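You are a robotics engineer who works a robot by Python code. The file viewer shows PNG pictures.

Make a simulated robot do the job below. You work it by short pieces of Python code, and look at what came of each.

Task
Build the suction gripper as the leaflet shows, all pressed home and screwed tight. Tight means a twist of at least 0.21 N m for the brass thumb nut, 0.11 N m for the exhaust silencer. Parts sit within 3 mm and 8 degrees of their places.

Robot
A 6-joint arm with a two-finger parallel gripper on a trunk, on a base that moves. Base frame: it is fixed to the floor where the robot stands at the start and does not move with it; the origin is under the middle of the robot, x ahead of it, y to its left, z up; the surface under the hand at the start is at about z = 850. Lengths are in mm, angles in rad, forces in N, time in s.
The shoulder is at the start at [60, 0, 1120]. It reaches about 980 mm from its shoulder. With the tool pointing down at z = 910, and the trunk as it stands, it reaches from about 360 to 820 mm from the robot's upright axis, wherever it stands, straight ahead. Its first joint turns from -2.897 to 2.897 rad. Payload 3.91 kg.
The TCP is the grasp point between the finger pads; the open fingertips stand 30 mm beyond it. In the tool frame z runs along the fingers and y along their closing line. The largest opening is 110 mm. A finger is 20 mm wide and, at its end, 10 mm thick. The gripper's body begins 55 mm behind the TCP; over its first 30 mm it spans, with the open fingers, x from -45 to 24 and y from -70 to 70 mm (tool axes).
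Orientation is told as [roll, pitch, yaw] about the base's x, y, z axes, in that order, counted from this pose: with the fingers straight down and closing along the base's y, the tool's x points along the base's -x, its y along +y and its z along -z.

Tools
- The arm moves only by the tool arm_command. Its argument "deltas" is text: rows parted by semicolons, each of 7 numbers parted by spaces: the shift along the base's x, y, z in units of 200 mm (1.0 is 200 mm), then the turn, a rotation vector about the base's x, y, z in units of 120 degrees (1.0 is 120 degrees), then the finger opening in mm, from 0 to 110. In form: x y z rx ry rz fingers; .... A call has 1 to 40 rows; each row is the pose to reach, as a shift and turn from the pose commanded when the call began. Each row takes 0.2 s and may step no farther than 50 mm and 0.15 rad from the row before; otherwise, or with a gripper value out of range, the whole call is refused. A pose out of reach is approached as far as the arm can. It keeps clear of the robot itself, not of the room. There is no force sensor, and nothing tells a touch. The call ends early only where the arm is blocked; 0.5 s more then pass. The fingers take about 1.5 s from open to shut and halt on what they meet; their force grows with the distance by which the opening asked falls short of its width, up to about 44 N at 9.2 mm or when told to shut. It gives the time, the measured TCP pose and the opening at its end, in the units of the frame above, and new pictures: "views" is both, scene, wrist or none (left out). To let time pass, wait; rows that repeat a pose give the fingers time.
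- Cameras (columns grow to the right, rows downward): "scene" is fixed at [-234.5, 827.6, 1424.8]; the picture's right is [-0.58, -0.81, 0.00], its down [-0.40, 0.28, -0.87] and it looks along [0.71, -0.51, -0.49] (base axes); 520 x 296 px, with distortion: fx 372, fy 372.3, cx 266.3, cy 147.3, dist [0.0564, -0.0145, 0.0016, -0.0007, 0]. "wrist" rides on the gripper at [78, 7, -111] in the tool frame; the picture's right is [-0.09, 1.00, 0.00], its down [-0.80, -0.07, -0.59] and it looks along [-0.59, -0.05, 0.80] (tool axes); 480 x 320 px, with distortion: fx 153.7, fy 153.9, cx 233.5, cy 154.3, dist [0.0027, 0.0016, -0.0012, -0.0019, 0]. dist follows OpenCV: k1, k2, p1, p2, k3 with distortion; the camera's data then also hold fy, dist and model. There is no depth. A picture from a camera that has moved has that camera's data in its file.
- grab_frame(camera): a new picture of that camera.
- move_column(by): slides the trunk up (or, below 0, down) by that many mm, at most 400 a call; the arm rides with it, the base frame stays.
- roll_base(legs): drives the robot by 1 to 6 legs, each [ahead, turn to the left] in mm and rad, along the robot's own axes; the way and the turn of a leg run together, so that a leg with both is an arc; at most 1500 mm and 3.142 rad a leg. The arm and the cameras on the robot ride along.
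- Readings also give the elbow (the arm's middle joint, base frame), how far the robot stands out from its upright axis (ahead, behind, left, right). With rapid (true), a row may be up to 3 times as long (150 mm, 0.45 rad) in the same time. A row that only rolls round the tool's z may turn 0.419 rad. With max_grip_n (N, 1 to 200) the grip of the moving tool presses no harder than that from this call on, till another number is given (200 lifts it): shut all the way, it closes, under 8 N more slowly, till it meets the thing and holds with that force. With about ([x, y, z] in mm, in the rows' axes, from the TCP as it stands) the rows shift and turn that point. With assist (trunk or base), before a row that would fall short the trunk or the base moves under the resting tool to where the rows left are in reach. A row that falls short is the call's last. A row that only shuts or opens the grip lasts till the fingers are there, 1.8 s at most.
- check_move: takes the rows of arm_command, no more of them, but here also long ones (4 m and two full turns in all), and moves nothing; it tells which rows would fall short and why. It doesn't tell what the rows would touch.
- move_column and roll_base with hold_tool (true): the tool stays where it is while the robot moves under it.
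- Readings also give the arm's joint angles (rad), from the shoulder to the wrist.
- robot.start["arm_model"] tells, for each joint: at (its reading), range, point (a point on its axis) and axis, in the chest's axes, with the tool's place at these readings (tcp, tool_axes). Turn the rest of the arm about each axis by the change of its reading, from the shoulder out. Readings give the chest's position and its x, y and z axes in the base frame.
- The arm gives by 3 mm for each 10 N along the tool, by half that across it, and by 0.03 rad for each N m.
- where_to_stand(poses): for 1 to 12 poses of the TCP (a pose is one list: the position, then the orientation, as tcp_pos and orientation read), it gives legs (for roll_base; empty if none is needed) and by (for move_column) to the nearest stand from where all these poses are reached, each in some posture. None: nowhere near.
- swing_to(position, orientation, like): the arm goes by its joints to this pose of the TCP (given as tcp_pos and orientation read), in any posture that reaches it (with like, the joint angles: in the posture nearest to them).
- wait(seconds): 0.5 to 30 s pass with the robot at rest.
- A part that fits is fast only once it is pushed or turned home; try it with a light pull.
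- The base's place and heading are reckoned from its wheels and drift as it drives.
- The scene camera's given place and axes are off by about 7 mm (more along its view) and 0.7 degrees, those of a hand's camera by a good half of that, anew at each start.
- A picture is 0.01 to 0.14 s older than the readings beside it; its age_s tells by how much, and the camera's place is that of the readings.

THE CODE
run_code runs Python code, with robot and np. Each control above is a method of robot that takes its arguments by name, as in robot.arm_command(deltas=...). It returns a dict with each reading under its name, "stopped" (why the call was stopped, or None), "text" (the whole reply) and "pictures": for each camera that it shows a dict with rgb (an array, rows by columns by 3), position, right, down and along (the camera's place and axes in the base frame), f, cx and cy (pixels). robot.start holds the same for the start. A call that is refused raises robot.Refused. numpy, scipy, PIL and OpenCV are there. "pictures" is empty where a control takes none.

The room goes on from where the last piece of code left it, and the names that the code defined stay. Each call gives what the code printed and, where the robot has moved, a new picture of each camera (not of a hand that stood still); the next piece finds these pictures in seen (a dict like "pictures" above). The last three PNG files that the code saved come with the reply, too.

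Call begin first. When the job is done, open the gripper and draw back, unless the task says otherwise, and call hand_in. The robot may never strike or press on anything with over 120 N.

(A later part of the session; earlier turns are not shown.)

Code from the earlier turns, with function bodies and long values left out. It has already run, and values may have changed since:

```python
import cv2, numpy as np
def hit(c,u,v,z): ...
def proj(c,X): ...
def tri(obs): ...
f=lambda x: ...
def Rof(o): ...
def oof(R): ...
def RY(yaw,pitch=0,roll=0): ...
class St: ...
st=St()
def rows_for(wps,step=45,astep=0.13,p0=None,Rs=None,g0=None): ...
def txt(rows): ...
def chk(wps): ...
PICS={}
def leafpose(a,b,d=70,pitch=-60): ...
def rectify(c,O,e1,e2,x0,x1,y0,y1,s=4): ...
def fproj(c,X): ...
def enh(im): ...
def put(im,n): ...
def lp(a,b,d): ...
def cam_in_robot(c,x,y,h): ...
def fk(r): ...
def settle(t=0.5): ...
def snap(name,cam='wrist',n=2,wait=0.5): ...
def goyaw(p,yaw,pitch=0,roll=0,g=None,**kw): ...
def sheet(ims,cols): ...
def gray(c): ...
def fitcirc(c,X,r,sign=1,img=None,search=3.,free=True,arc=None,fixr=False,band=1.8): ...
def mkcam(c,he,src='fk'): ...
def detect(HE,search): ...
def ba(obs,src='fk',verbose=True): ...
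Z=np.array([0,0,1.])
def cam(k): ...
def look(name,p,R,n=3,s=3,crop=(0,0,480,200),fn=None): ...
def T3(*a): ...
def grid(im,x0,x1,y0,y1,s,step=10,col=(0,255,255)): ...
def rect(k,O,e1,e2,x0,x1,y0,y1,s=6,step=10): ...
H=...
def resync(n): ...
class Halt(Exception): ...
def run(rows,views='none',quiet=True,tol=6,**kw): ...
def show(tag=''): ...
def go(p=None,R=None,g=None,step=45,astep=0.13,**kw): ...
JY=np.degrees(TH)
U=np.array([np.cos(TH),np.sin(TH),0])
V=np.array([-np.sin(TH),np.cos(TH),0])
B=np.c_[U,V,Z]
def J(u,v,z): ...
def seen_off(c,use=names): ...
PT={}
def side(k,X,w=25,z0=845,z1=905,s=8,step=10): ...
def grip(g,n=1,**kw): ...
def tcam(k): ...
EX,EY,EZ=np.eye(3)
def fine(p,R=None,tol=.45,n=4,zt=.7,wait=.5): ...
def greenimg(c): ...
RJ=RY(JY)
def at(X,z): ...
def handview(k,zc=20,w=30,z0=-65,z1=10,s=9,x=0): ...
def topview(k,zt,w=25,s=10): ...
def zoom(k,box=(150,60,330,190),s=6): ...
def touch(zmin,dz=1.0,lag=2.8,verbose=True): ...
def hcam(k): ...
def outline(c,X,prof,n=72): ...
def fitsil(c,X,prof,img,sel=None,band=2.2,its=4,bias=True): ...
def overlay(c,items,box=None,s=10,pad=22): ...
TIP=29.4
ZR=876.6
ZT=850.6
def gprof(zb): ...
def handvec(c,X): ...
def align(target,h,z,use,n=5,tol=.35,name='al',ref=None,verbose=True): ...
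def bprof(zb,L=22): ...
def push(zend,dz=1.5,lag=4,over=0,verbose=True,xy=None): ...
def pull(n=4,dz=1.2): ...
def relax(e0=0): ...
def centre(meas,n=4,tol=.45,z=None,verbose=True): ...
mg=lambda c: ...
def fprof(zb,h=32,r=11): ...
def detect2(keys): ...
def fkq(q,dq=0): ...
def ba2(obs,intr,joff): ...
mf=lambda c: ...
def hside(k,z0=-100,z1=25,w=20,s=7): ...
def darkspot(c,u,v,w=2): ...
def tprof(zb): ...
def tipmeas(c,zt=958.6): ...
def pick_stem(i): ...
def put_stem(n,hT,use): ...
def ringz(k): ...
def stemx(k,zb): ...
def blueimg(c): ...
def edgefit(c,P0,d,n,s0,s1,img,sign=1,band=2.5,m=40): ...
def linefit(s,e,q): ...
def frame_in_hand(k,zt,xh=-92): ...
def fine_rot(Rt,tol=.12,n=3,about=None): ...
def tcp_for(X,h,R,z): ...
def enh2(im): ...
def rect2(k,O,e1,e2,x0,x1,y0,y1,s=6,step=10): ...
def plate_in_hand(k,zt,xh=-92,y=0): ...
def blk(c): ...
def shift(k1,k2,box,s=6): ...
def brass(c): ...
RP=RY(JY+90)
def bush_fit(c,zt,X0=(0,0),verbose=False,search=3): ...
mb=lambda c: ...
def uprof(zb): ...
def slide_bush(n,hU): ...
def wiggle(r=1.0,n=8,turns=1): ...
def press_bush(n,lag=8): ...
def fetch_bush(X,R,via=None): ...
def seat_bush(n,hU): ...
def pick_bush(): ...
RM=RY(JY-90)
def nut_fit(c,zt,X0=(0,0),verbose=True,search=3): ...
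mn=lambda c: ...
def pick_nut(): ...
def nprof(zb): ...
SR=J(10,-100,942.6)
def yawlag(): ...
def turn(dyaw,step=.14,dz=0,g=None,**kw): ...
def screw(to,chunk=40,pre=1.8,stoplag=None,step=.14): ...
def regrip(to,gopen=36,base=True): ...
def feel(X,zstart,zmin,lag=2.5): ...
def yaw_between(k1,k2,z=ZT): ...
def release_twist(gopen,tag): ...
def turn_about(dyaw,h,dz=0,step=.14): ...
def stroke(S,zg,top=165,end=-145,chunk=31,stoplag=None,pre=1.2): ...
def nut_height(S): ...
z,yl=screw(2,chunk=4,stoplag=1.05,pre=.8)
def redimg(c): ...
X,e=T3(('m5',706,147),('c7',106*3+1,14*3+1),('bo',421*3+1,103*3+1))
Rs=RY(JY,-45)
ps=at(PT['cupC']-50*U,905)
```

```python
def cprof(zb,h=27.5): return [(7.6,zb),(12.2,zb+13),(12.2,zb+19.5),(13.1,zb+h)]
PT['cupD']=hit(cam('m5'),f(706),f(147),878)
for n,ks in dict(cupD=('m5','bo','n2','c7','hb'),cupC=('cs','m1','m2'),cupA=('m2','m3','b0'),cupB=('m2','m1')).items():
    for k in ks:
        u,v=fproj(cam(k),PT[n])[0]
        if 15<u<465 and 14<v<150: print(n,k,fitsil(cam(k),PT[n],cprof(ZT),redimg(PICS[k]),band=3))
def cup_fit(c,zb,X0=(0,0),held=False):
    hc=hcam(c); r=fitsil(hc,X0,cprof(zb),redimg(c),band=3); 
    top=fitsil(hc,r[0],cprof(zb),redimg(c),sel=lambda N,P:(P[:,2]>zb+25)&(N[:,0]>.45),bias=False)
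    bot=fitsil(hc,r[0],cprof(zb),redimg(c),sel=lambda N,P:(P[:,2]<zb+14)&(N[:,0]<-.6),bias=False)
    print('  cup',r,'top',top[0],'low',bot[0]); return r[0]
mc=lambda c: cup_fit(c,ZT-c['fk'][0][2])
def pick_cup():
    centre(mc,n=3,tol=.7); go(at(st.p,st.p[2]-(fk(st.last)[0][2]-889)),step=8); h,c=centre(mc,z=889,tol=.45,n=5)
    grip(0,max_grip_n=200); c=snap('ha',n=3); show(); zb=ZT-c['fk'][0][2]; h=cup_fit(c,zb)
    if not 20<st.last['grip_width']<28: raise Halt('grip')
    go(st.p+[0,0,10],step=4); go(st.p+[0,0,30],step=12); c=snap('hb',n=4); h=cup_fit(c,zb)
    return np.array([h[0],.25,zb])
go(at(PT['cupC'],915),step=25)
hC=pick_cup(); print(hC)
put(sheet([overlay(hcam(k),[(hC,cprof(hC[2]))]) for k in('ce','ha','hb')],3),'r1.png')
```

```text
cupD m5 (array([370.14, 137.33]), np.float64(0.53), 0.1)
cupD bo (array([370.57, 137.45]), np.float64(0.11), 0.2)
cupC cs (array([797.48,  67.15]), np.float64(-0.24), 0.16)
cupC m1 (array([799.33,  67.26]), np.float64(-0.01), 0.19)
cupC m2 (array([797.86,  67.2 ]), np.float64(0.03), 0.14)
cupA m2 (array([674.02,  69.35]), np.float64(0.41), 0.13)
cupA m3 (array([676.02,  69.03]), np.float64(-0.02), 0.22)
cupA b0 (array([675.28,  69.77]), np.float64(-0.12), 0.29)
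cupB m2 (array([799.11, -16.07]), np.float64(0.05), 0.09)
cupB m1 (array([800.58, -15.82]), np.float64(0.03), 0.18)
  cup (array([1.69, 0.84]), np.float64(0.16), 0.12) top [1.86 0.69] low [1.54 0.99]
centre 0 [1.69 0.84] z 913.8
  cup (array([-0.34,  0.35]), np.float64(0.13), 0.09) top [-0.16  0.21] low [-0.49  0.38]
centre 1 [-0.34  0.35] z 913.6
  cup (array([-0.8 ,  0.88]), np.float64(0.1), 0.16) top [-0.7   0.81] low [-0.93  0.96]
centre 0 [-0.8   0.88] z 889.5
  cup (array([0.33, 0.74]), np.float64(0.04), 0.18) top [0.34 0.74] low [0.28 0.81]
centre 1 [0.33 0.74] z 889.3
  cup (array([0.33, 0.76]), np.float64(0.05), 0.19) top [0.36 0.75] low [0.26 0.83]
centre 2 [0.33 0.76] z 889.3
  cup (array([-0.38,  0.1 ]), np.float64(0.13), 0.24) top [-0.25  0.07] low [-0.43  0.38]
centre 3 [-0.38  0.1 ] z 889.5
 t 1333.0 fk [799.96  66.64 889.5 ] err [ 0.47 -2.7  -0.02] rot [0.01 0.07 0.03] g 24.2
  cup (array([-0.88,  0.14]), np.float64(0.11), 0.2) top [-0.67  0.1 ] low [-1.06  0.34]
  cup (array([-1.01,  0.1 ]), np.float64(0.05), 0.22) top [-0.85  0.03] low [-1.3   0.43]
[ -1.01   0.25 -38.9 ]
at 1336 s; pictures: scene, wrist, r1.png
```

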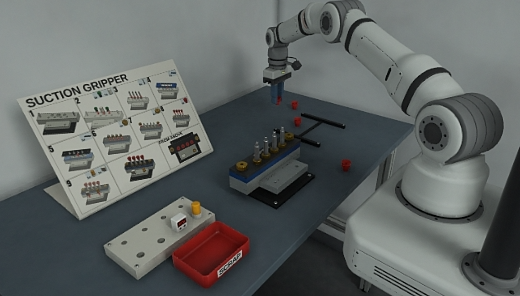

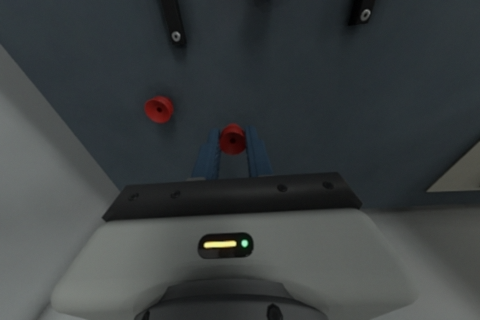

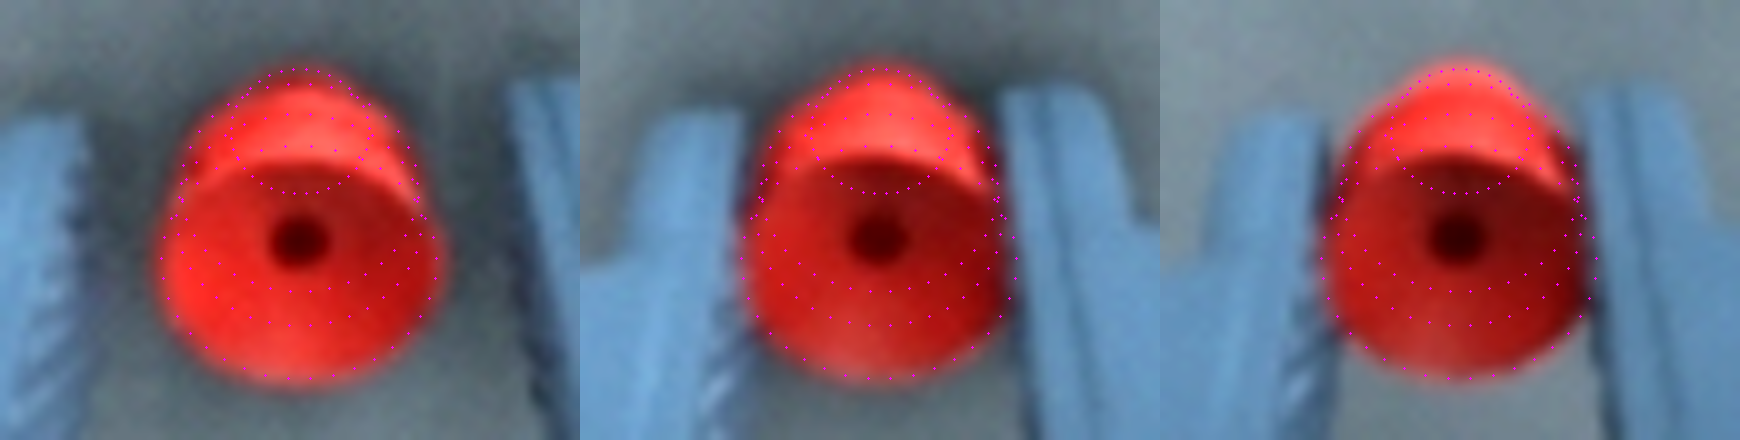

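```python
def tips(k,use=('s1','s2','s3','s4'),ref=('X','p1','p2')):
    cc=cam(k); off,m=seen_off(cc,ref); out={}
    for n in use:
        u,v=darkspot(cc,*fproj(cc,at(H[n]+off,994.6))[0],2); out[n]=hit(cc,u,v,994.6)-off; print(k,n,((out[n]-H[n])@B)[:2],end='; ')
    print(); return out
tips('n2'); tips('o1')
go(at(st.p,1000),step=30); go(J(150,-50,1075),RP); go(at(H['s4'],1075),RP); go(at(H['s4'],1064)); snap('ct',n=3); tips('ct',('s4','s3','s2'),('X',))
TP={n:at(H[n],994.6) for n in('s1','s2','s3','s4')}
zh=994.6+3-hC[2]; go(at(H['s4'],zh+8),step=10); go(at(H['s4'],zh),step=4)
align(TP['s4'],hC,zh,['X','p1','p2'],tol=.45)
put(sheet([zoom('ct',(190,0,320,170),5),zoom('al',(190,0,320,170),5)],2),'r1.png')
```

```text
n2 s1 [ 0.02 -0.45]; n2 s2 [-0.04 -0.49]; n2 s3 [-0.17 -0.3 ]; n2 s4 [ 0.15 -0.33]; 
o1 s1 [ 0.26 -0.48]; o1 s2 [ 0.27 -0.44]; o1 s3 [ 0.29 -0.38]; o1 s4 [ 0.28 -0.5 ]; 
ct s4 [ 0.26 -0.84]; ct s3 [-0.1  -0.73]; ct s2 [-0.2  -0.44]; 
align 0 n 3 off [0.59 0.59] err [1.24 2.6 ] z 1037.3 rot [-0.02 -0.19  0.06]
align 1 n 3 off [-0.3   0.37] err [-0.26  0.53] z 1035.6 rot [-0.08 -0.09 -0.06]
align 2 n 3 off [-0.19  0.36] err [-0.15  0.52] z 1035.6 rot [-0.08 -0.09 -0.06]
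align 3 n 3 off [-0.64  0.16] err [-0.58 -0.95] z 1036.1 rot [-0.11 -0.04 -0.06]
align 4 n 3 off [-0.21  0.39] err [0.06 0.61] z 1035.6 rot [-0.11 -0.04 -0.06]
at 1348 s; pictures: scene, wrist, r1.png
```

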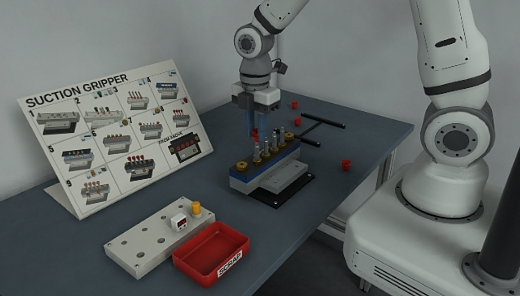

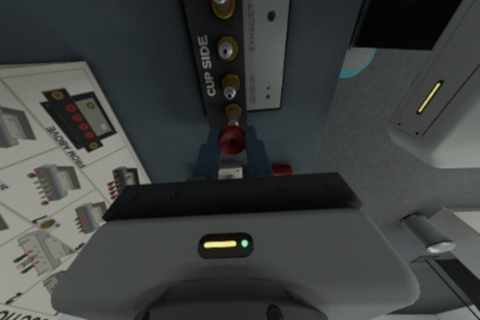

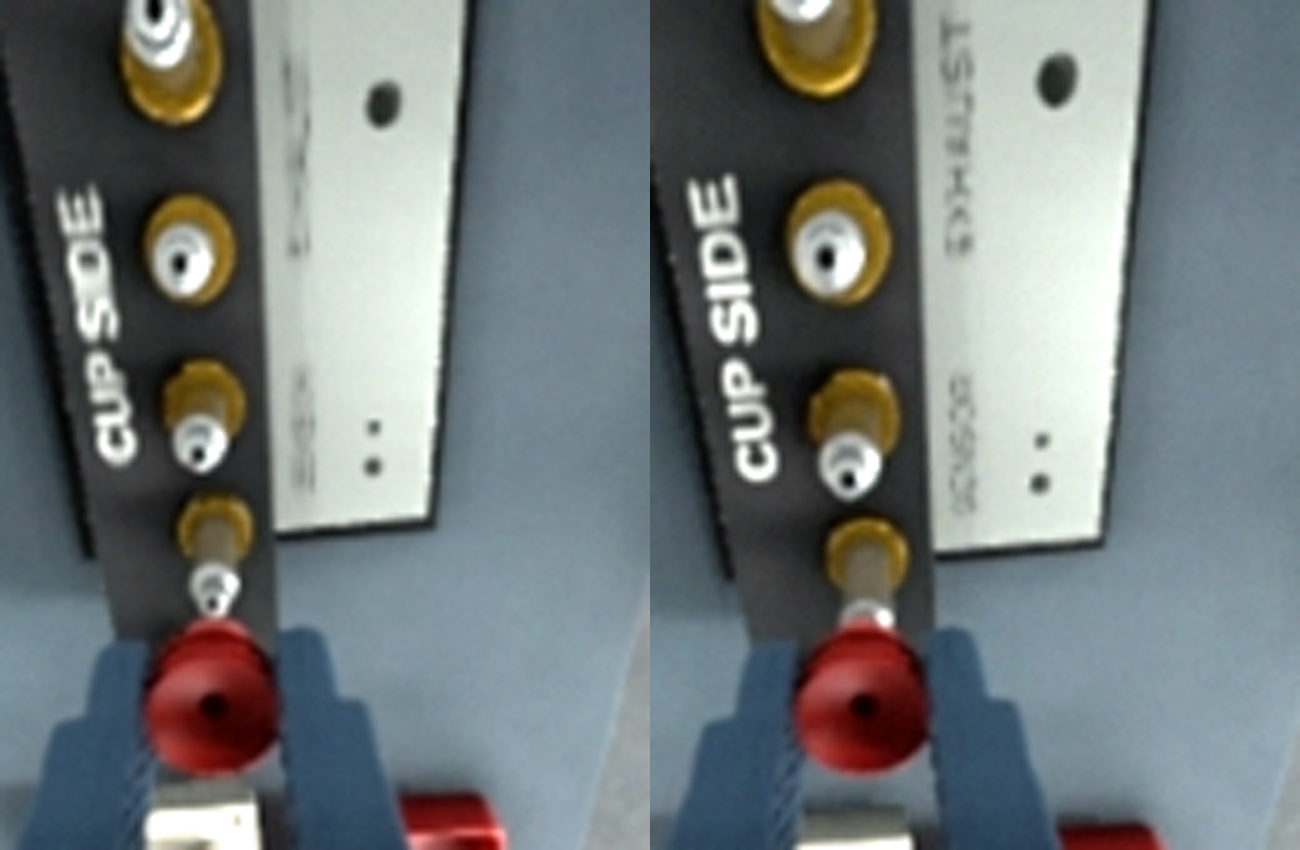

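```python
TP={n:at(H[n]-.45*V+.1*U,994.6) for n in('s1','s2','s3','s4')}
z,l=push(1018,dz=1.0,lag=4.5); print('cup bottom',z+hC[2]); c=snap('in1',n=3); show(); cup_fit(c,hC[2])
put(zoom('in1',(200,90,270,170),9),'r1.png')
```

```text
push z(lag|du,dv): 1035.6(1.0|0.0,0.0) 1033.5(-0.1|-0.3,0.4) 1033.5(0.9|-0.3,0.4) 1031.6(0.0|-1.3,0.1) 1031.6(1.0|-1.3,0.1) 1031.4(1.8|0.3,0.5) 1030.0(1.5|-0.2,0.4) 1028.7(1.1|-0.2,1.0) 1028.3(1.7|-0.3,1.0) 1027.4(1.9|0.1,1.1) 1027.4(2.9|0.3,0.2) 1027.4(3.9|0.7,0.3) 1026.6(4.1|0.4,0.1) 1025.5(3.9|0.8,0.6) 1024.2(3.7|0.9,0.7) 1022.3(2.8|0.3,0.5) 1022.3(3.8|0.3,0.5) 1021.5(3.9|0.5,0.6) 1021.5(4.9|0.5,0.6) -> z 1021.82 lag 5.3 g 24.2
cup bottom 982.9209123663528
 t 1357.8 fk [ 433.2   398.74 1021.82] err [ 0.07 -1.    4.32] rot [ 0.04 -0.29  0.  ] g 24.2
  cup (array([-0.87,  0.06]), np.float64(0.22), 0.48) top [-0.5 -0.3] low [-1.35  0.51]
at 1358 s; pictures: scene, wrist, r1.png
```

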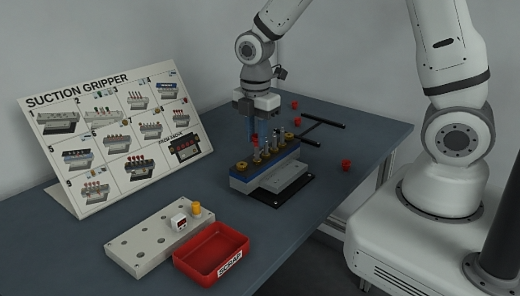

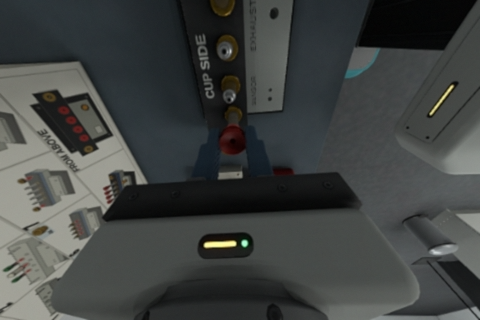

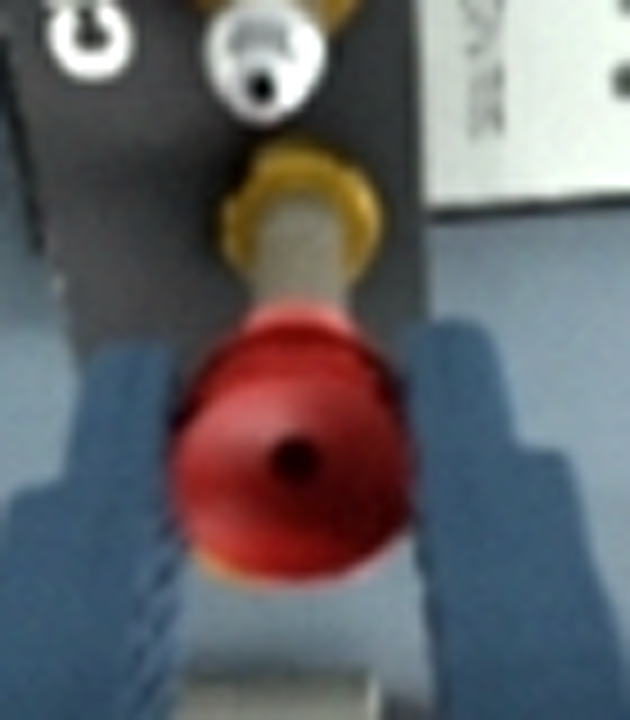

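```python
z,l=push(1015,dz=1.0,lag=2.5); print('cup bottom',z+hC[2])
def finish_cup(n):
    relax(); grip(34); go(st.p+[0,0,26],step=8); grip(14); fine(at(TP[n],1045),tol=.9,n=2); z,l=push(1030,dz=1.5,lag=7); print('cup top',z-TIP)
    relax(); go(at(st.p,1080),step=15,g=42); snap('o1',n=3)
finish_cup('s4')
s=snap('sg','scene',n=4,wait=0); put(sheet([zoom('o1',(200,60,270,150),7),cv2.resize(enh(s['rgb'][110:200,220:320]),None,fx=7,fy=7,interpolation=cv2.INTER_CUBIC)],2),'r1.png')
```

```text
push z(lag|du,dv): 1021.5(0.7|0.7,0.2) 1021.6(1.8|1.4,0.1) 1021.1(2.3|0.7,-0.1) 1021.5(3.7|1.1,0.3) -> z 1020.99 lag 3.2 g 24.2
cup bottom 982.0895493670756
push z(lag|du,dv): 1043.6(0.7|0.5,0.1) 1041.0(-0.5|-0.6,-0.1) 1041.0(1.0|-0.6,-0.1) 1040.7(2.3|0.0,0.6) 1041.3(4.3|0.9,0.8) 1041.3(5.8|0.8,1.3) 1040.4(6.5|1.2,0.6) 1040.4(8.0|1.5,0.9) -> z 1040.42 lag 8.0 g 14.5
cup top 1011.0185539993473
at 1374 s; pictures: scene, wrist, r1.png
```

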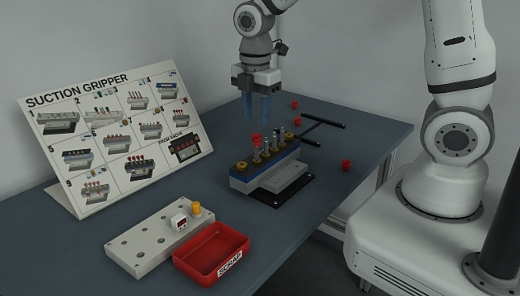

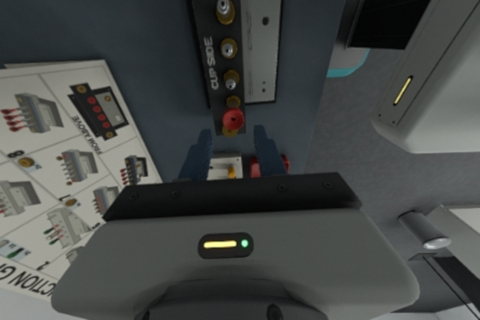

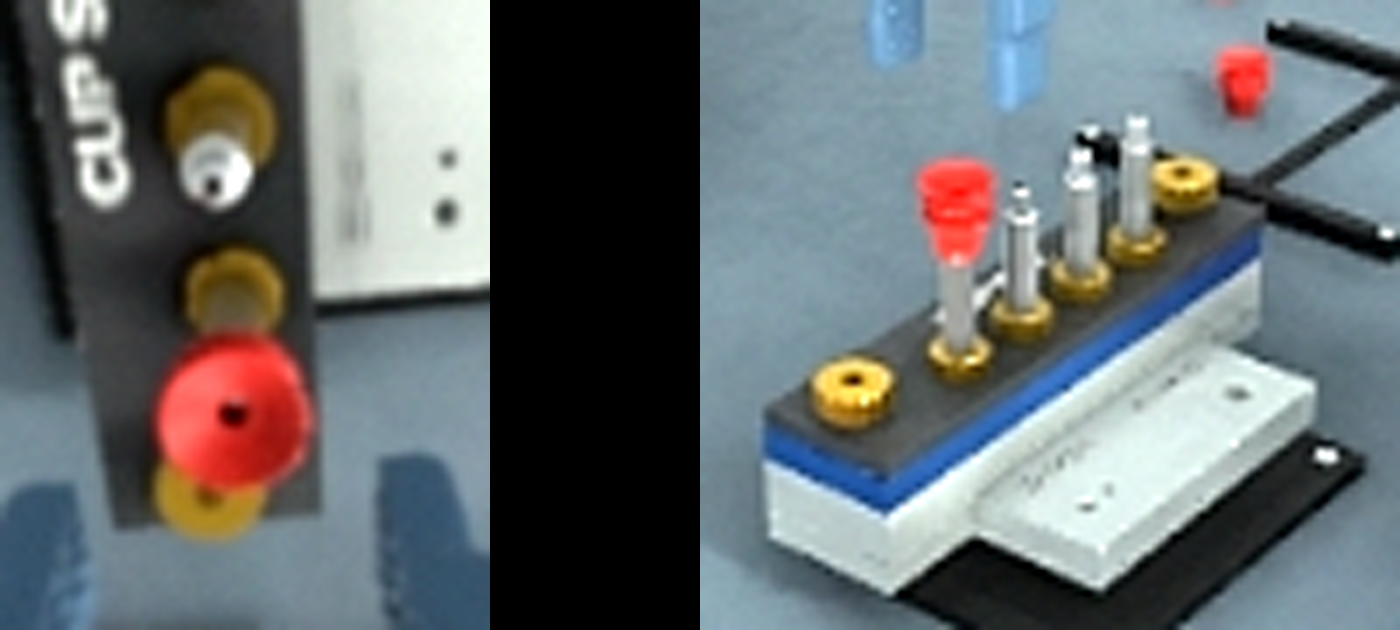

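```python
def fetch_cup(X):
    chk([(at(X,1075),RJ),(at(X,960),RJ),(at(X,915),RJ),(at(X,889),RJ)])
    go(at(st.p,max(1075,st.p[2])),g=42); go(J(100,-150,1075),RJ); go(at(X,1000)); go(at(X,915),step=25)
    return pick_cup()
def put_cup(n,hC):
    go(at(st.p,1000),step=30); go(at(st.p+(J(0,-150,0)-at(st.p,0))*.5,1075)); go(at(H[n],1075),RP)
    zh=994.6+3-hC[2]; go(at(H[n],zh+8),step=10); go(at(H[n],zh),step=4)
    align(TP[n],hC,zh,['X','p1','p2'],tol=.5)
    z,l=push(1015,dz=1.0,lag=6.5); print('cup bottom',z+hC[2]); c=snap('in1',n=3); cup_fit(c,hC[2])
    if z+hC[2]>984.3: raise Halt('cup not home')
    finish_cup(n)
    s=snap('sg','scene',n=4,wait=0); put(sheet([zoom('o1',(200,60,270,150),7),cv2.resize(enh(s['rgb'][110:200,220:320]),None,fx=7,fy=7,interpolation=cv2.INTER_CUBIC)],2),'r1.png')
hC=fetch_cup(np.array([799.3,-16,878])); print(hC)
put_cup('s3',hC)
```

```text
every row is in reach
  cup (array([2.03, 0.89]), np.float64(0.17), 0.13) top [2.23 0.7 ] low [1.91 1.04]
centre 0 [2.03 0.89] z 915.5
  cup (array([-0.24,  1.18]), np.float64(0.12), 0.09) top [-0.1   1.07] low [-0.35  1.34]
centre 1 [-0.24  1.18] z 914.5
  cup (array([0.74, 0.34]), np.float64(0.17), 0.11) top [0.94 0.15] low [0.57 0.54]
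centre 2 [0.74 0.34] z 915.0
  cup (array([-1.3 , -0.13]), np.float64(0.02), 0.14) top [-1.31 -0.18] low [-1.27  0.14]
centre 0 [-1.3  -0.13] z 888.6
  cup (array([0.66, 0.4 ]), np.float64(-0.0), 0.17) top [0.6  0.32] low [0.7  0.53]
centre 1 [0.66 0.4 ] z 888.2
  cup (array([0.73, 0.31]), np.float64(0.15), 0.18) top [0.88 0.32] low [0.54 0.37]
centre 2 [0.73 0.31] z 889.6
  cup (array([-0.28,  0.31]), np.float64(0.09), 0.15) top [-0.2   0.24] low [-0.39  0.49]
centre 3 [-0.28  0.31] z 887.6
  cup (array([-0.12, -0.54]), np.float64(-0.02), 0.14) top [-0.19 -0.5 ] low [-0.02 -0.38]
centre 4 [-0.12 -0.54] z 888.9
 t 1390.5 fk [800.55 -15.82 889.94] err [ 0.3  -1.09 -0.58] rot [-0.21 -0.16 -0.08] g 24.1
  cup (array([0.3 , 0.05]), np.float64(0.08), 0.22) top [0.47 0.04] low [0.17 0.13]
  cup (array([0.03, 0.01]), np.float64(0.05), 0.27) top [ 0.22 -0.1 ] low [-0.27  0.22]
[  0.03   0.25 -39.34]
align 0 n 3 off [-0.14  0.1 ] err [1.39 1.14] z 1036.5 rot [-0.05 -0.07 -0.1 ]
align 1 n 3 off [ 0.79 -0.23] err [0.39 0.13] z 1036.2 rot [-0.03 -0.12 -0.16]
push z(lag|du,dv): 1036.2(1.5|0.9,0.1) 1034.4(0.8|0.4,0.1) 1033.6(0.9|1.0,0.1) 1032.1(0.4|0.5,0.1) 1032.1(1.4|1.3,0.2) 1031.3(1.6|1.6,-0.2) 1029.9(1.3|0.6,0.1) 1029.1(1.4|1.3,0.2) 1029.1(2.4|1.3,0.2) 1028.7(3.0|1.6,0.2) 1027.9(3.2|1.5,1.0) 1027.1(3.4|1.7,1.1) 1026.1(3.4|1.1,1.0) 1024.5(2.8|1.4,0.2) 1024.5(3.8|1.0,0.2) 1022.9(3.2|1.2,1.0) 1022.9(4.2|1.6,1.1) 1022.5(4.8|1.5,1.0) 1022.5(5.8|1.5,0.5) 1021.6(6.0|1.3,0.5) 1021.6(7.0|1.2,1.3) -> z 1021.90 lag 7.2 g 24.1
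cup bottom 982.5528783303795
  cup (array([0.62, 0.49]), np.float64(0.51), 0.64) top [1.54 0.49] low [-0.34  0.11]
push z(lag|du,dv): 1043.9(0.1|-0.4,0.8) 1042.9(0.7|-0.7,0.7) 1041.8(1.1|0.8,0.1) 1041.3(2.0|0.4,-0.4) 1041.0(3.2|1.0,0.1) 1041.0(4.7|1.3,0.0) 1041.0(6.2|1.2,0.6) 1040.6(7.3|1.2,0.0) -> z 1040.59 lag 7.3 g 14.0
cup top 1011.1938667229257
at 1426 s; pictures: scene, wrist, r1.png
```

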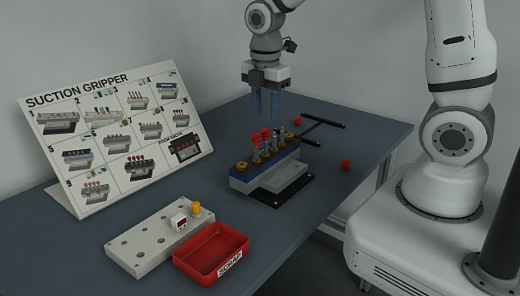

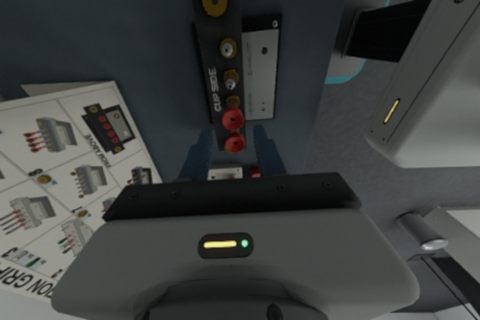

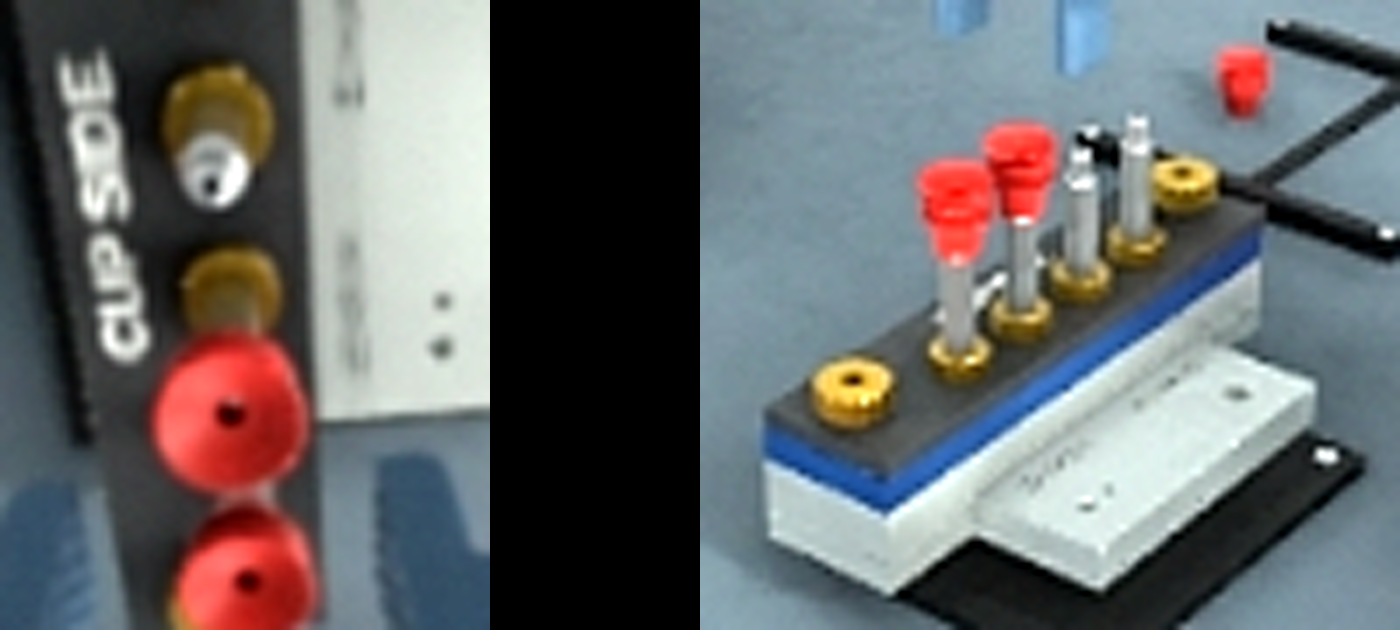

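```python
hC=fetch_cup(np.array([675,69.3,878])); print(hC)
put_cup('s2',hC)
X=np.array([370.3,137.4,0])
for R in(RJ,RP,RM): chk([(at(X,z),R) for z in(1075,1000,960,930,915,900,889)])
```

```text
every row is in reach
  cup (array([-0.12,  0.8 ]), np.float64(0.18), 0.12) top [0.12 0.75] low [-0.28  0.83]
centre 0 [-0.12  0.8 ] z 915.2
  cup (array([0.76, 0.84]), np.float64(0.06), 0.22) top [0.8  0.83] low [0.67 0.86]
centre 0 [0.76 0.84] z 889.2
  cup (array([0.74, 0.87]), np.float64(0.08), 0.2) top [0.79 0.83] low [0.62 1.01]
centre 1 [0.74 0.87] z 889.2
  cup (array([ 0.05, -0.58]), np.float64(0.1), 0.14) top [ 0.18 -0.54] low [-0.08 -0.49]
centre 2 [ 0.05 -0.58] z 888.6
  cup (array([0.14, 1.03]), np.float64(0.08), 0.19) top [0.2  1.02] low [0.02 1.14]
centre 3 [0.14 1.03] z 888.2
  cup (array([0.65, 0.18]), np.float64(0.09), 0.24) top [0.73 0.19] low [0.54 0.25]
centre 4 [0.65 0.18] z 889.2
 t 1440.0 fk [675.69  69.03 889.44] err [-0.37 -1.41  0.  ] rot [ 0.1  -0.12  0.19] g 24.5
  cup (array([ 0.74, -0.01]), np.float64(0.09), 0.19) top [ 0.93 -0.1 ] low [0.56 0.14]
  cup (array([0.54, 0.04]), np.float64(0.06), 0.25) top [ 0.73 -0.12] low [0.27 0.24]
[  0.54   0.25 -38.84]
align 0 n 3 off [0.08 0.03] err [0.52 0.33] z 1036.0 rot [0.02 0.15 0.01]
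align 1 n 3 off [0.08 0.01] err [0.53 0.32] z 1036.0 rot [0.02 0.15 0.01]
align 2 n 3 off [ 0.08 -0.01] err [0.52 0.29] z 1036.0 rot [0.02 0.15 0.01]
align 3 n 3 off [ 0.43 -0.26] err [-0.36 -0.42] z 1036.0 rot [0.04 0.1  0.01]
align 4 n 3 off [-0.11 -0.14] err [0.34 0.17] z 1035.2 rot [0.   0.2  0.01]
push z(lag|du,dv): 1034.3(0.2|0.2,0.4) 1034.3(1.2|0.2,0.4) 1033.1(1.0|0.8,0.4) 1031.8(0.6|0.3,0.4) 1031.0(0.8|0.5,0.4) 1030.4(1.3|0.0,0.4) 1030.4(2.3|0.2,0.4) 1029.2(2.0|0.8,0.4) 1027.9(1.7|0.0,0.4) 1027.9(2.7|0.3,0.4) 1027.9(3.7|0.2,1.2) 1026.7(3.6|0.8,0.6) 1026.2(4.1|0.3,0.4) 1024.7(3.6|0.6,0.4) 1023.4(3.2|0.2,0.5) 1023.5(4.3|1.5,0.2) 1022.2(4.0|0.5,1.2) 1022.2(5.0|1.0,0.6) 1021.4(5.2|0.8,0.6) 1021.4(6.2|1.2,0.6) 1021.4(7.2|1.2,0.5) -> z 1021.13 lag 7.0 g 24.5
cup bottom 982.2917970468185
  cup (array([1.16, 0.07]), np.float64(0.17), 0.53) top [1.81 0.2 ] low [ 0.28 -0.27]
push z(lag|du,dv): 1042.9(-0.4|-1.7,-0.9) 1041.7(-0.1|-1.3,-0.9) 1040.9(0.5|-1.1,-0.9) 1040.9(2.0|-1.1,-0.9) 1040.9(3.5|-1.1,-0.9) 1040.9(5.0|-0.7,-1.1) 1040.1(5.7|-0.8,-1.1) 1040.7(7.9|0.9,-0.2) -> z 1040.74 lag 7.9 g 14.5
cup top 1011.3356579101134
every row is in reach
every row is in reach
every row is in reach
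at 1477 s; pictures: scene, wrist, r1.png
```

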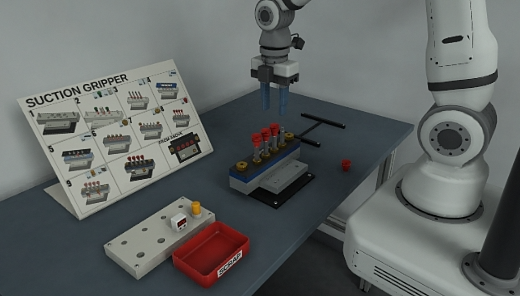

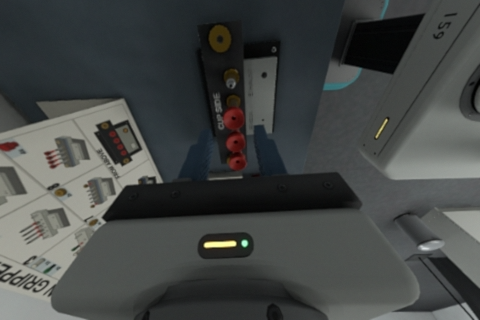

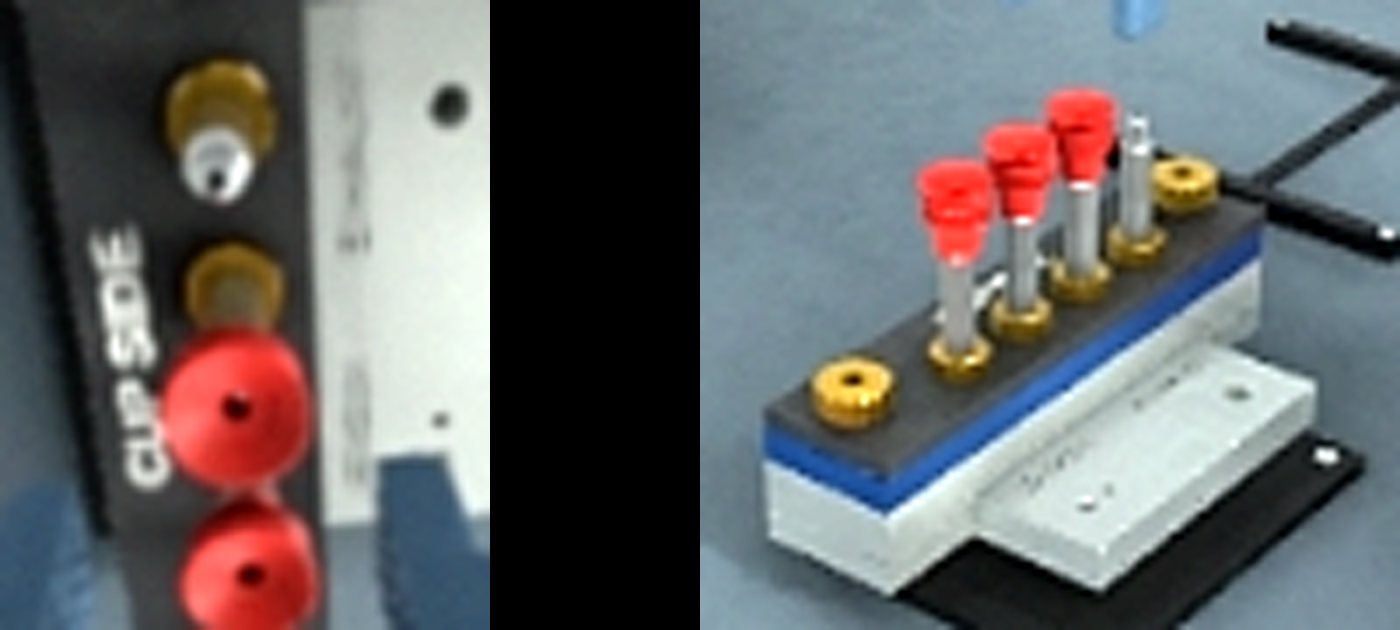

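```python
go(at(X,1075),RP,g=42); go(at(X,915),step=25); print(st.last['joint angles'])
hC=pick_cup(); print(hC)
go(at(st.p,1075),step=30); go(at(H['s1'],1075),RP)
n='s1'; zh=994.6+3-hC[2]; go(at(H[n],zh+8),step=10); go(at(H[n],zh),step=4)
align(TP[n],hC,zh,['X','p1','p2'],tol=.5)
z,l=push(1015,dz=1.0,lag=6.5); print('cup bottom',z+hC[2]); c=snap('in1',n=3); cup_fit(c,hC[2])
if z+hC[2]>984.3: raise Halt('cup not home')
finish_cup(n)
s=snap('sg','scene',n=4,wait=0); put(sheet([zoom('o1',(200,60,270,150),7),cv2.resize(enh(s['rgb'][110:200,220:320]),None,fx=7,fy=7,interpolation=cv2.INTER_CUBIC)],2),'r1.png')
```

```text
[0.422, 0.4, 0.0, 2.538, -0.003, 0.206, -2.042]
  cup (array([ 2.04, -0.13]), np.float64(0.05), 0.23) top [ 1.91 -0.16] low [ 2.08 -0.11]
centre 0 [ 2.04 -0.13] z 915.1
  cup (array([-0.1 ,  0.59]), np.float64(0.16), 0.2) top [0.09 0.67] low [-0.26  0.48]
centre 1 [-0.1   0.59] z 914.3
  cup (array([0.21, 0.29]), np.float64(0.02), 0.32) top [0.08 0.38] low [0.22 0.3 ]
centre 0 [0.21 0.29] z 889.7
 t 1485.1 fk [371.04 138.37 889.55] err [ 0.9  -0.69 -0.11] rot [-0.04 -0.03  0.1 ] g 24.5
  cup (array([0.29, 0.16]), np.float64(-0.1), 0.4) top [0.22 0.34] low [0.23 0.56]
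  cup (array([-0.22,  0.21]), np.float64(0.06), 0.53) top [0.09 0.38] low [-0.65  0.7 ]
[ -0.22   0.25 -38.95]
align 0 n 1 off [ 0.42 -0.12] err [1.64 0.32] z 1036.1 rot [-0.    0.02 -0.02]
align 1 n 1 off [ 0.49 -0.13] err [0.18 0.37] z 1036.7 rot [-0.    0.02  0.1 ]
push z(lag|du,dv): 1035.2(-0.5|-0.1,0.0) 1034.3(-0.3|0.1,-0.0) 1033.0(-0.7|-0.3,0.0) 1032.6(-0.1|0.4,-0.0) 1032.6(0.9|0.4,-0.0) 1030.7(0.1|-1.0,0.0) 1031.2(1.6|-0.1,0.0) 1029.1(0.4|-0.6,0.0) 1028.7(1.0|-0.1,0.0) 1027.9(1.2|0.2,-0.0) 1027.9(2.2|-0.2,0.3) 1027.1(2.4|-0.4,0.3) 1026.0(2.3|0.4,0.8) 1023.9(1.3|0.7,-0.0) 1023.4(1.7|0.4,-0.0) 1023.5(2.8|1.2,-0.6) 1023.5(3.8|1.2,-0.6) 1022.7(4.0|1.4,-0.6) 1022.7(5.0|1.4,-0.6) 1021.9(5.2|1.2,-0.6) 1022.7(7.0|1.8,0.2) -> z 1022.69 lag 7.0 g 24.5
cup bottom 983.7381210774931
  cup (array([-0.34,  0.28]), np.float64(0.3), 0.6) top [0.59 0.61] low [-0.95  0.44]
push z(lag|du,dv): 1043.5(-0.7|-0.2,0.0) 1043.0(0.4|0.6,-0.0) 1041.7(0.6|0.1,0.8) 1041.7(2.1|0.5,0.5) 1040.9(2.7|0.4,0.5) 1040.9(4.2|0.4,0.8) 1040.1(4.9|0.6,0.8) 1040.1(6.4|1.0,0.8) 1040.1(7.9|1.3,1.3) -> z 1040.33 lag 8.2 g 14.8
cup top 1010.9257530673882
at 1519 s; pictures: scene, wrist, r1.png
```

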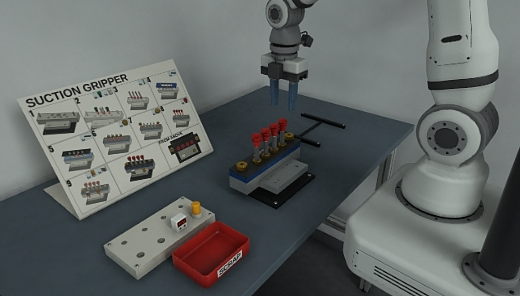

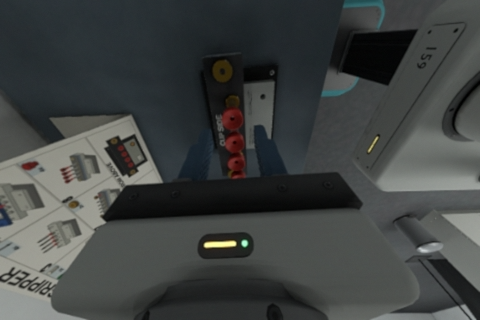

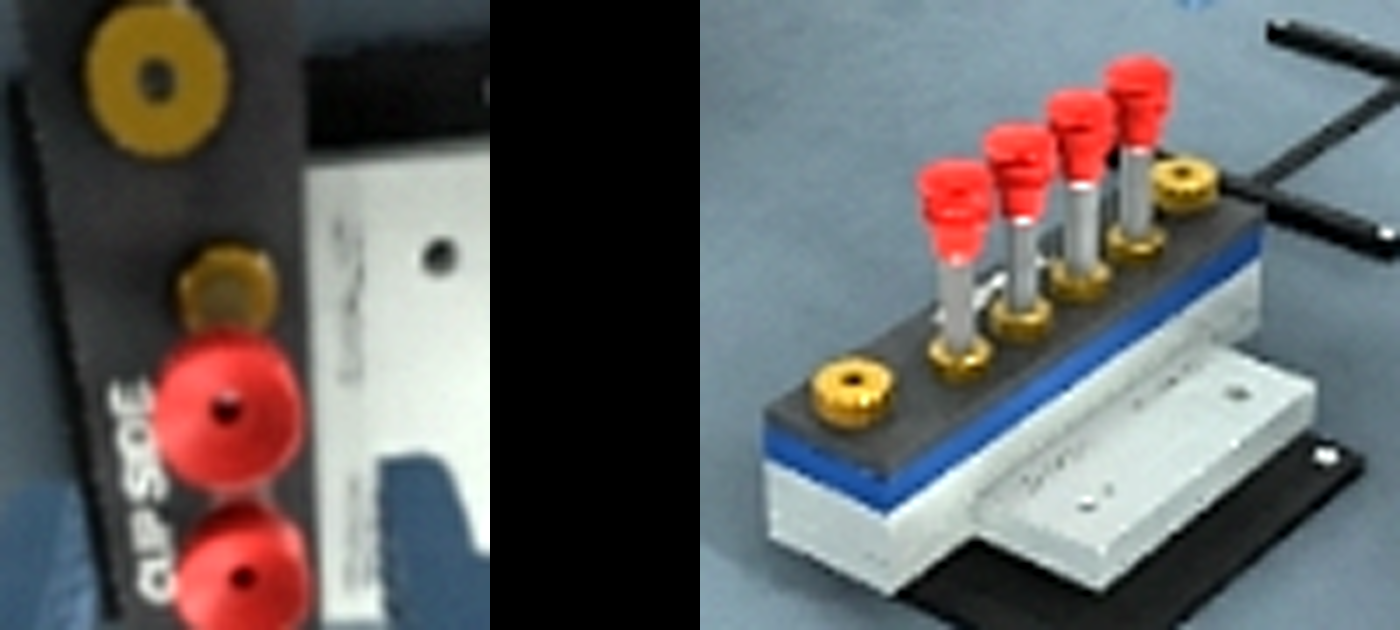

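```python
SW=PT['sil']+50*V
go(at(st.p,1080),g=46); go(J(0,180,1080),RJ); st.yaw=JY
look('w0',at((PT['sil']+SW)/2+79*U-8*V,960),RJ,n=4)
Rs=RY(JY,-45); ps=at((PT['sil']+SW)/2-25*U,965); chk([(at(ps,1000),Rs),(ps,Rs)])
go(at(ps,1000),Rs); look('w1',ps,Rs,n=4); print(cam('w1')['position'])
go(at(ps,1000)); go(at(SW,1000),RJ); look('w2',at(SW,960),RJ,n=4)
def orimg(c): x=c['rgb'].astype(float); return x[...,0]-x[...,2]
X=fitcirc(cam('w0'),at(PT['sil'],909),9.8,sign=-1,img=orimg(PICS['w0']),arc=(JY-170,JY-10)); print(X)
put(sheet([side('w1',PT['sil'],w=20,z0=865,z1=925,s=11,step=5),rect('w1',at(SW-10*U,0),-V,Z,-25,25,865,925,11,5),rect('w0',at(SW,908),-V,U,-25,75,-25,25,7,5)],2),'r1.png')
```

```text
every row is in reach
[233.69 567.84 988.67]
(array([397.19, 585.8 , 909.  ]), np.float64(9.038931326250685), np.float64(0.1265376448506008), np.float64(34.05018855351628))
at 1531 s; pictures: scene, wrist, r1.png
```

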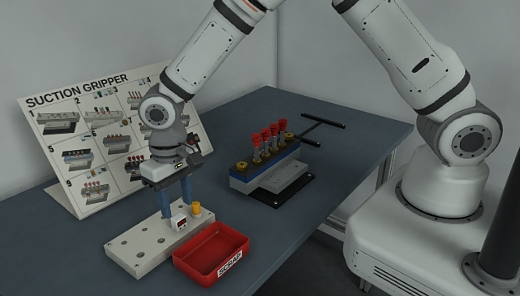

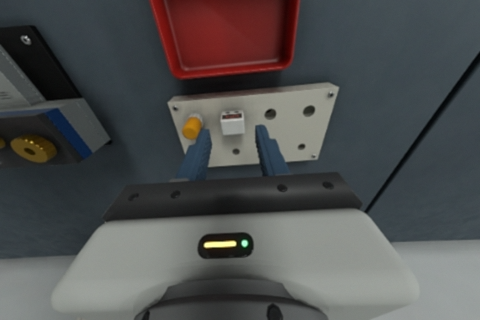

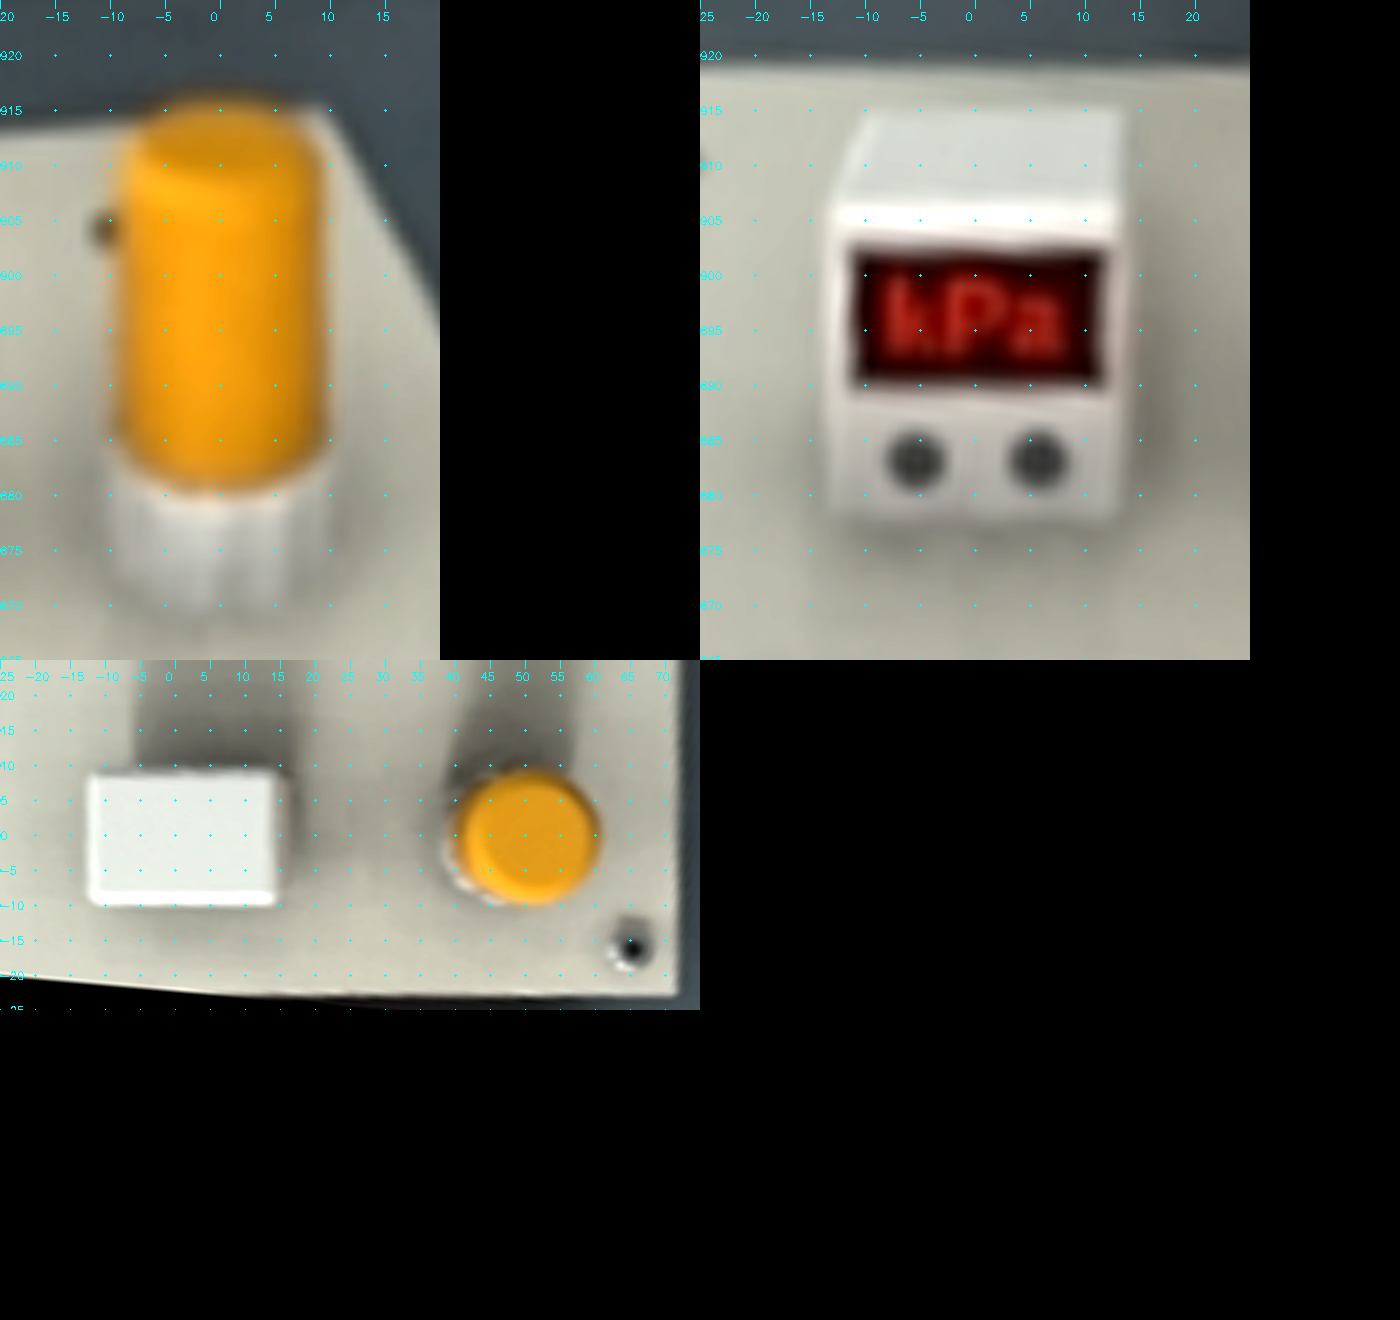

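```python
def box_fit(c,zt,x0,verbose=True):
    hc=hcam(c); G=gray(hc); out={}
    far=linefit(*edgefit(hc,[x0+10,.25,zt],EY,EX,-9,9,G,band=3))
    # display window on the front face: dark in green
    g=hc['rgb'][...,1].astype(float)
    xf=x0+far[0]-20
    l=linefit(*edgefit(hc,[xf,11.7,zt-10.5],EZ,EY,-3,3,-g,band=3,m=12)); r=linefit(*edgefit(hc,[xf,-11.7,zt-10.5],EZ,-EY,-3,3,-g,band=3,m=12))
    if verbose: print('  far',far,'yaw',np.degrees(-far[1]).round(2),'win',l[0].round(2),r[0].round(2))
    return np.array([x0+far[0],(l[0]-r[0])/2])
SW=SW-1.0*V-.5*U
pg=at(SW-6.5*U,0)
go(at(pg,945),g=40,step=20); print(fine_rot(RJ)); fine(at(pg,945)); go(st.p-[0,0,21],step=7); fine(at(pg,924))
c=snap('sw1',n=4); zt=906.6-c['fk'][0][2]; print(box_fit(c,zt,6.5)); show()
put(sheet([rect(hcam(c),[0,0,zt],-EY,EX,-30,30,-25,30,10,5),rect(hcam(c),[-3.5,0,0],-EY,EZ,-30,30,zt-40,zt+15,10,5)],2),'r1.png')
```

```text
[ 0.02 -0.1  -0.05]
  far [-1.31 -0.  ] yaw 0.23 win 2.29 -1.5
[5.19 1.89]
 t 1541.7 fk [377.61 631.16 924.57] err [-0.19 -0.47 -0.3 ] rot [-0.1   0.26  0.05] g 40.4
at 1542 s; pictures: scene, wrist, r1.png
```

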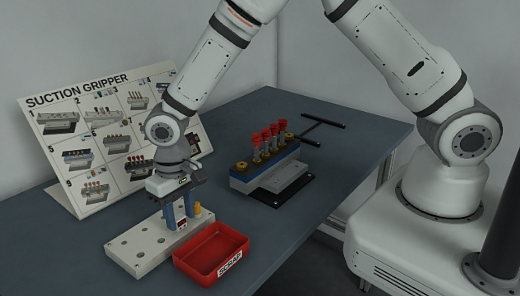

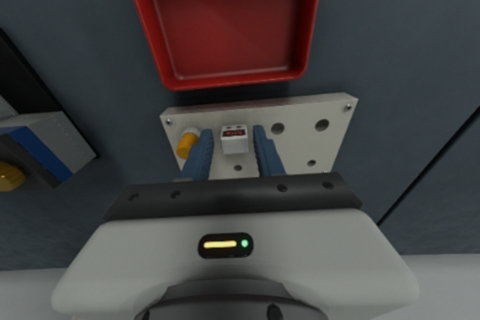

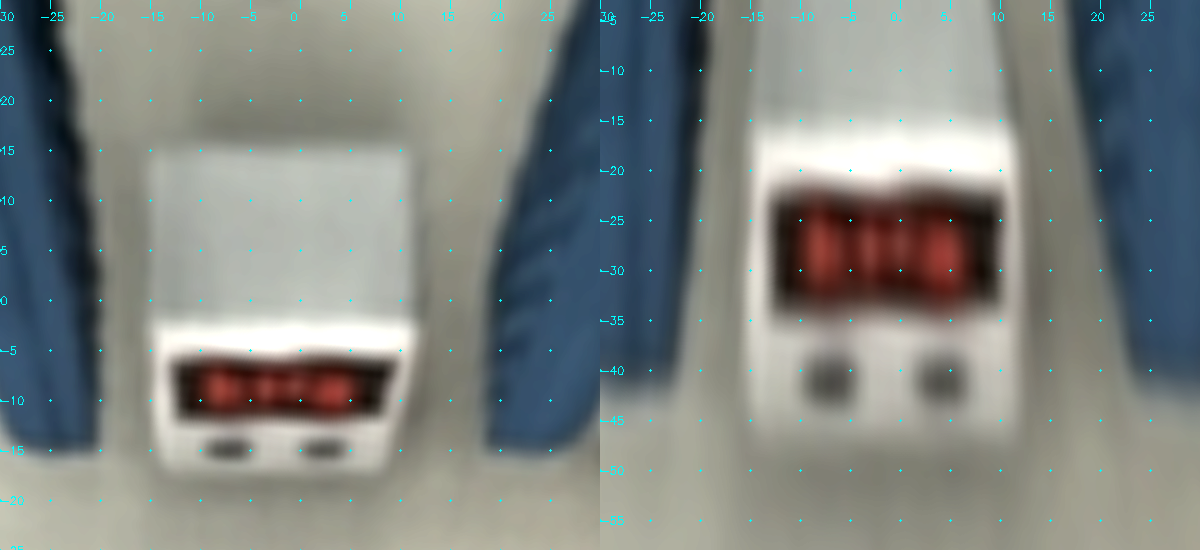

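```python
fine(fk(st.last)[0]+1.5*V-.3*U,tol=.4); c=snap('sw1',n=3); print(box_fit(c,906.6-c['fk'][0][2],6.5))
grip(0,max_grip_n=200); c=snap('sw2',n=4); show(); zbS=ZR-c['fk'][0][2]; print(zbS,box_fit(c,zbS+30,6.5))
go(st.p+[0,0,14],step=3); settle(); show(); go(st.p+[0,0,22],step=8); c=snap('sw3',n=4); print(box_fit(c,zbS+30,6.5))
s=snap('sg','scene',n=4,wait=0)
go(st.p+30*U+[0,0,5]); c=snap('sw4',n=4)
put(sheet([rect(hcam('sw3'),[-3.5,0,0],-EY,EZ,-30,30,zbS-30,zbS+40,8,5),rect('sw4',at(SW,ZR),-V,U,-30,30,-25,25,10,5),cv2.resize(enh(s['rgb'][170:250,145:215]),None,fx=7,fy=7,interpolation=cv2.INTER_CUBIC)],3),'r1.png')
```

```text
far [-2.14 -0.01] yaw 0.36 win 2.32 -0.68
[4.36 1.5 ]
 t 1547.0 fk [377.74 632.07 924.57] err [ 0.09 -0.72 -1.01] rot [0.07 0.1  0.04] g 26.6
  far [-1.82 -0.  ] yaw 0.16 win 1.63 1.14
-47.9740140851186 [4.68 0.24]
 t 1548.9 fk [376.37 632.   938.57] err [-1.28 -0.79 -1.02] rot [-0.03  0.17  0.04] g 26.6
  far [-2.07  0.05] yaw -3.13 win -1.39 -2.3
[4.43 0.45]
at 1551 s; pictures: scene, wrist, r1.png
```

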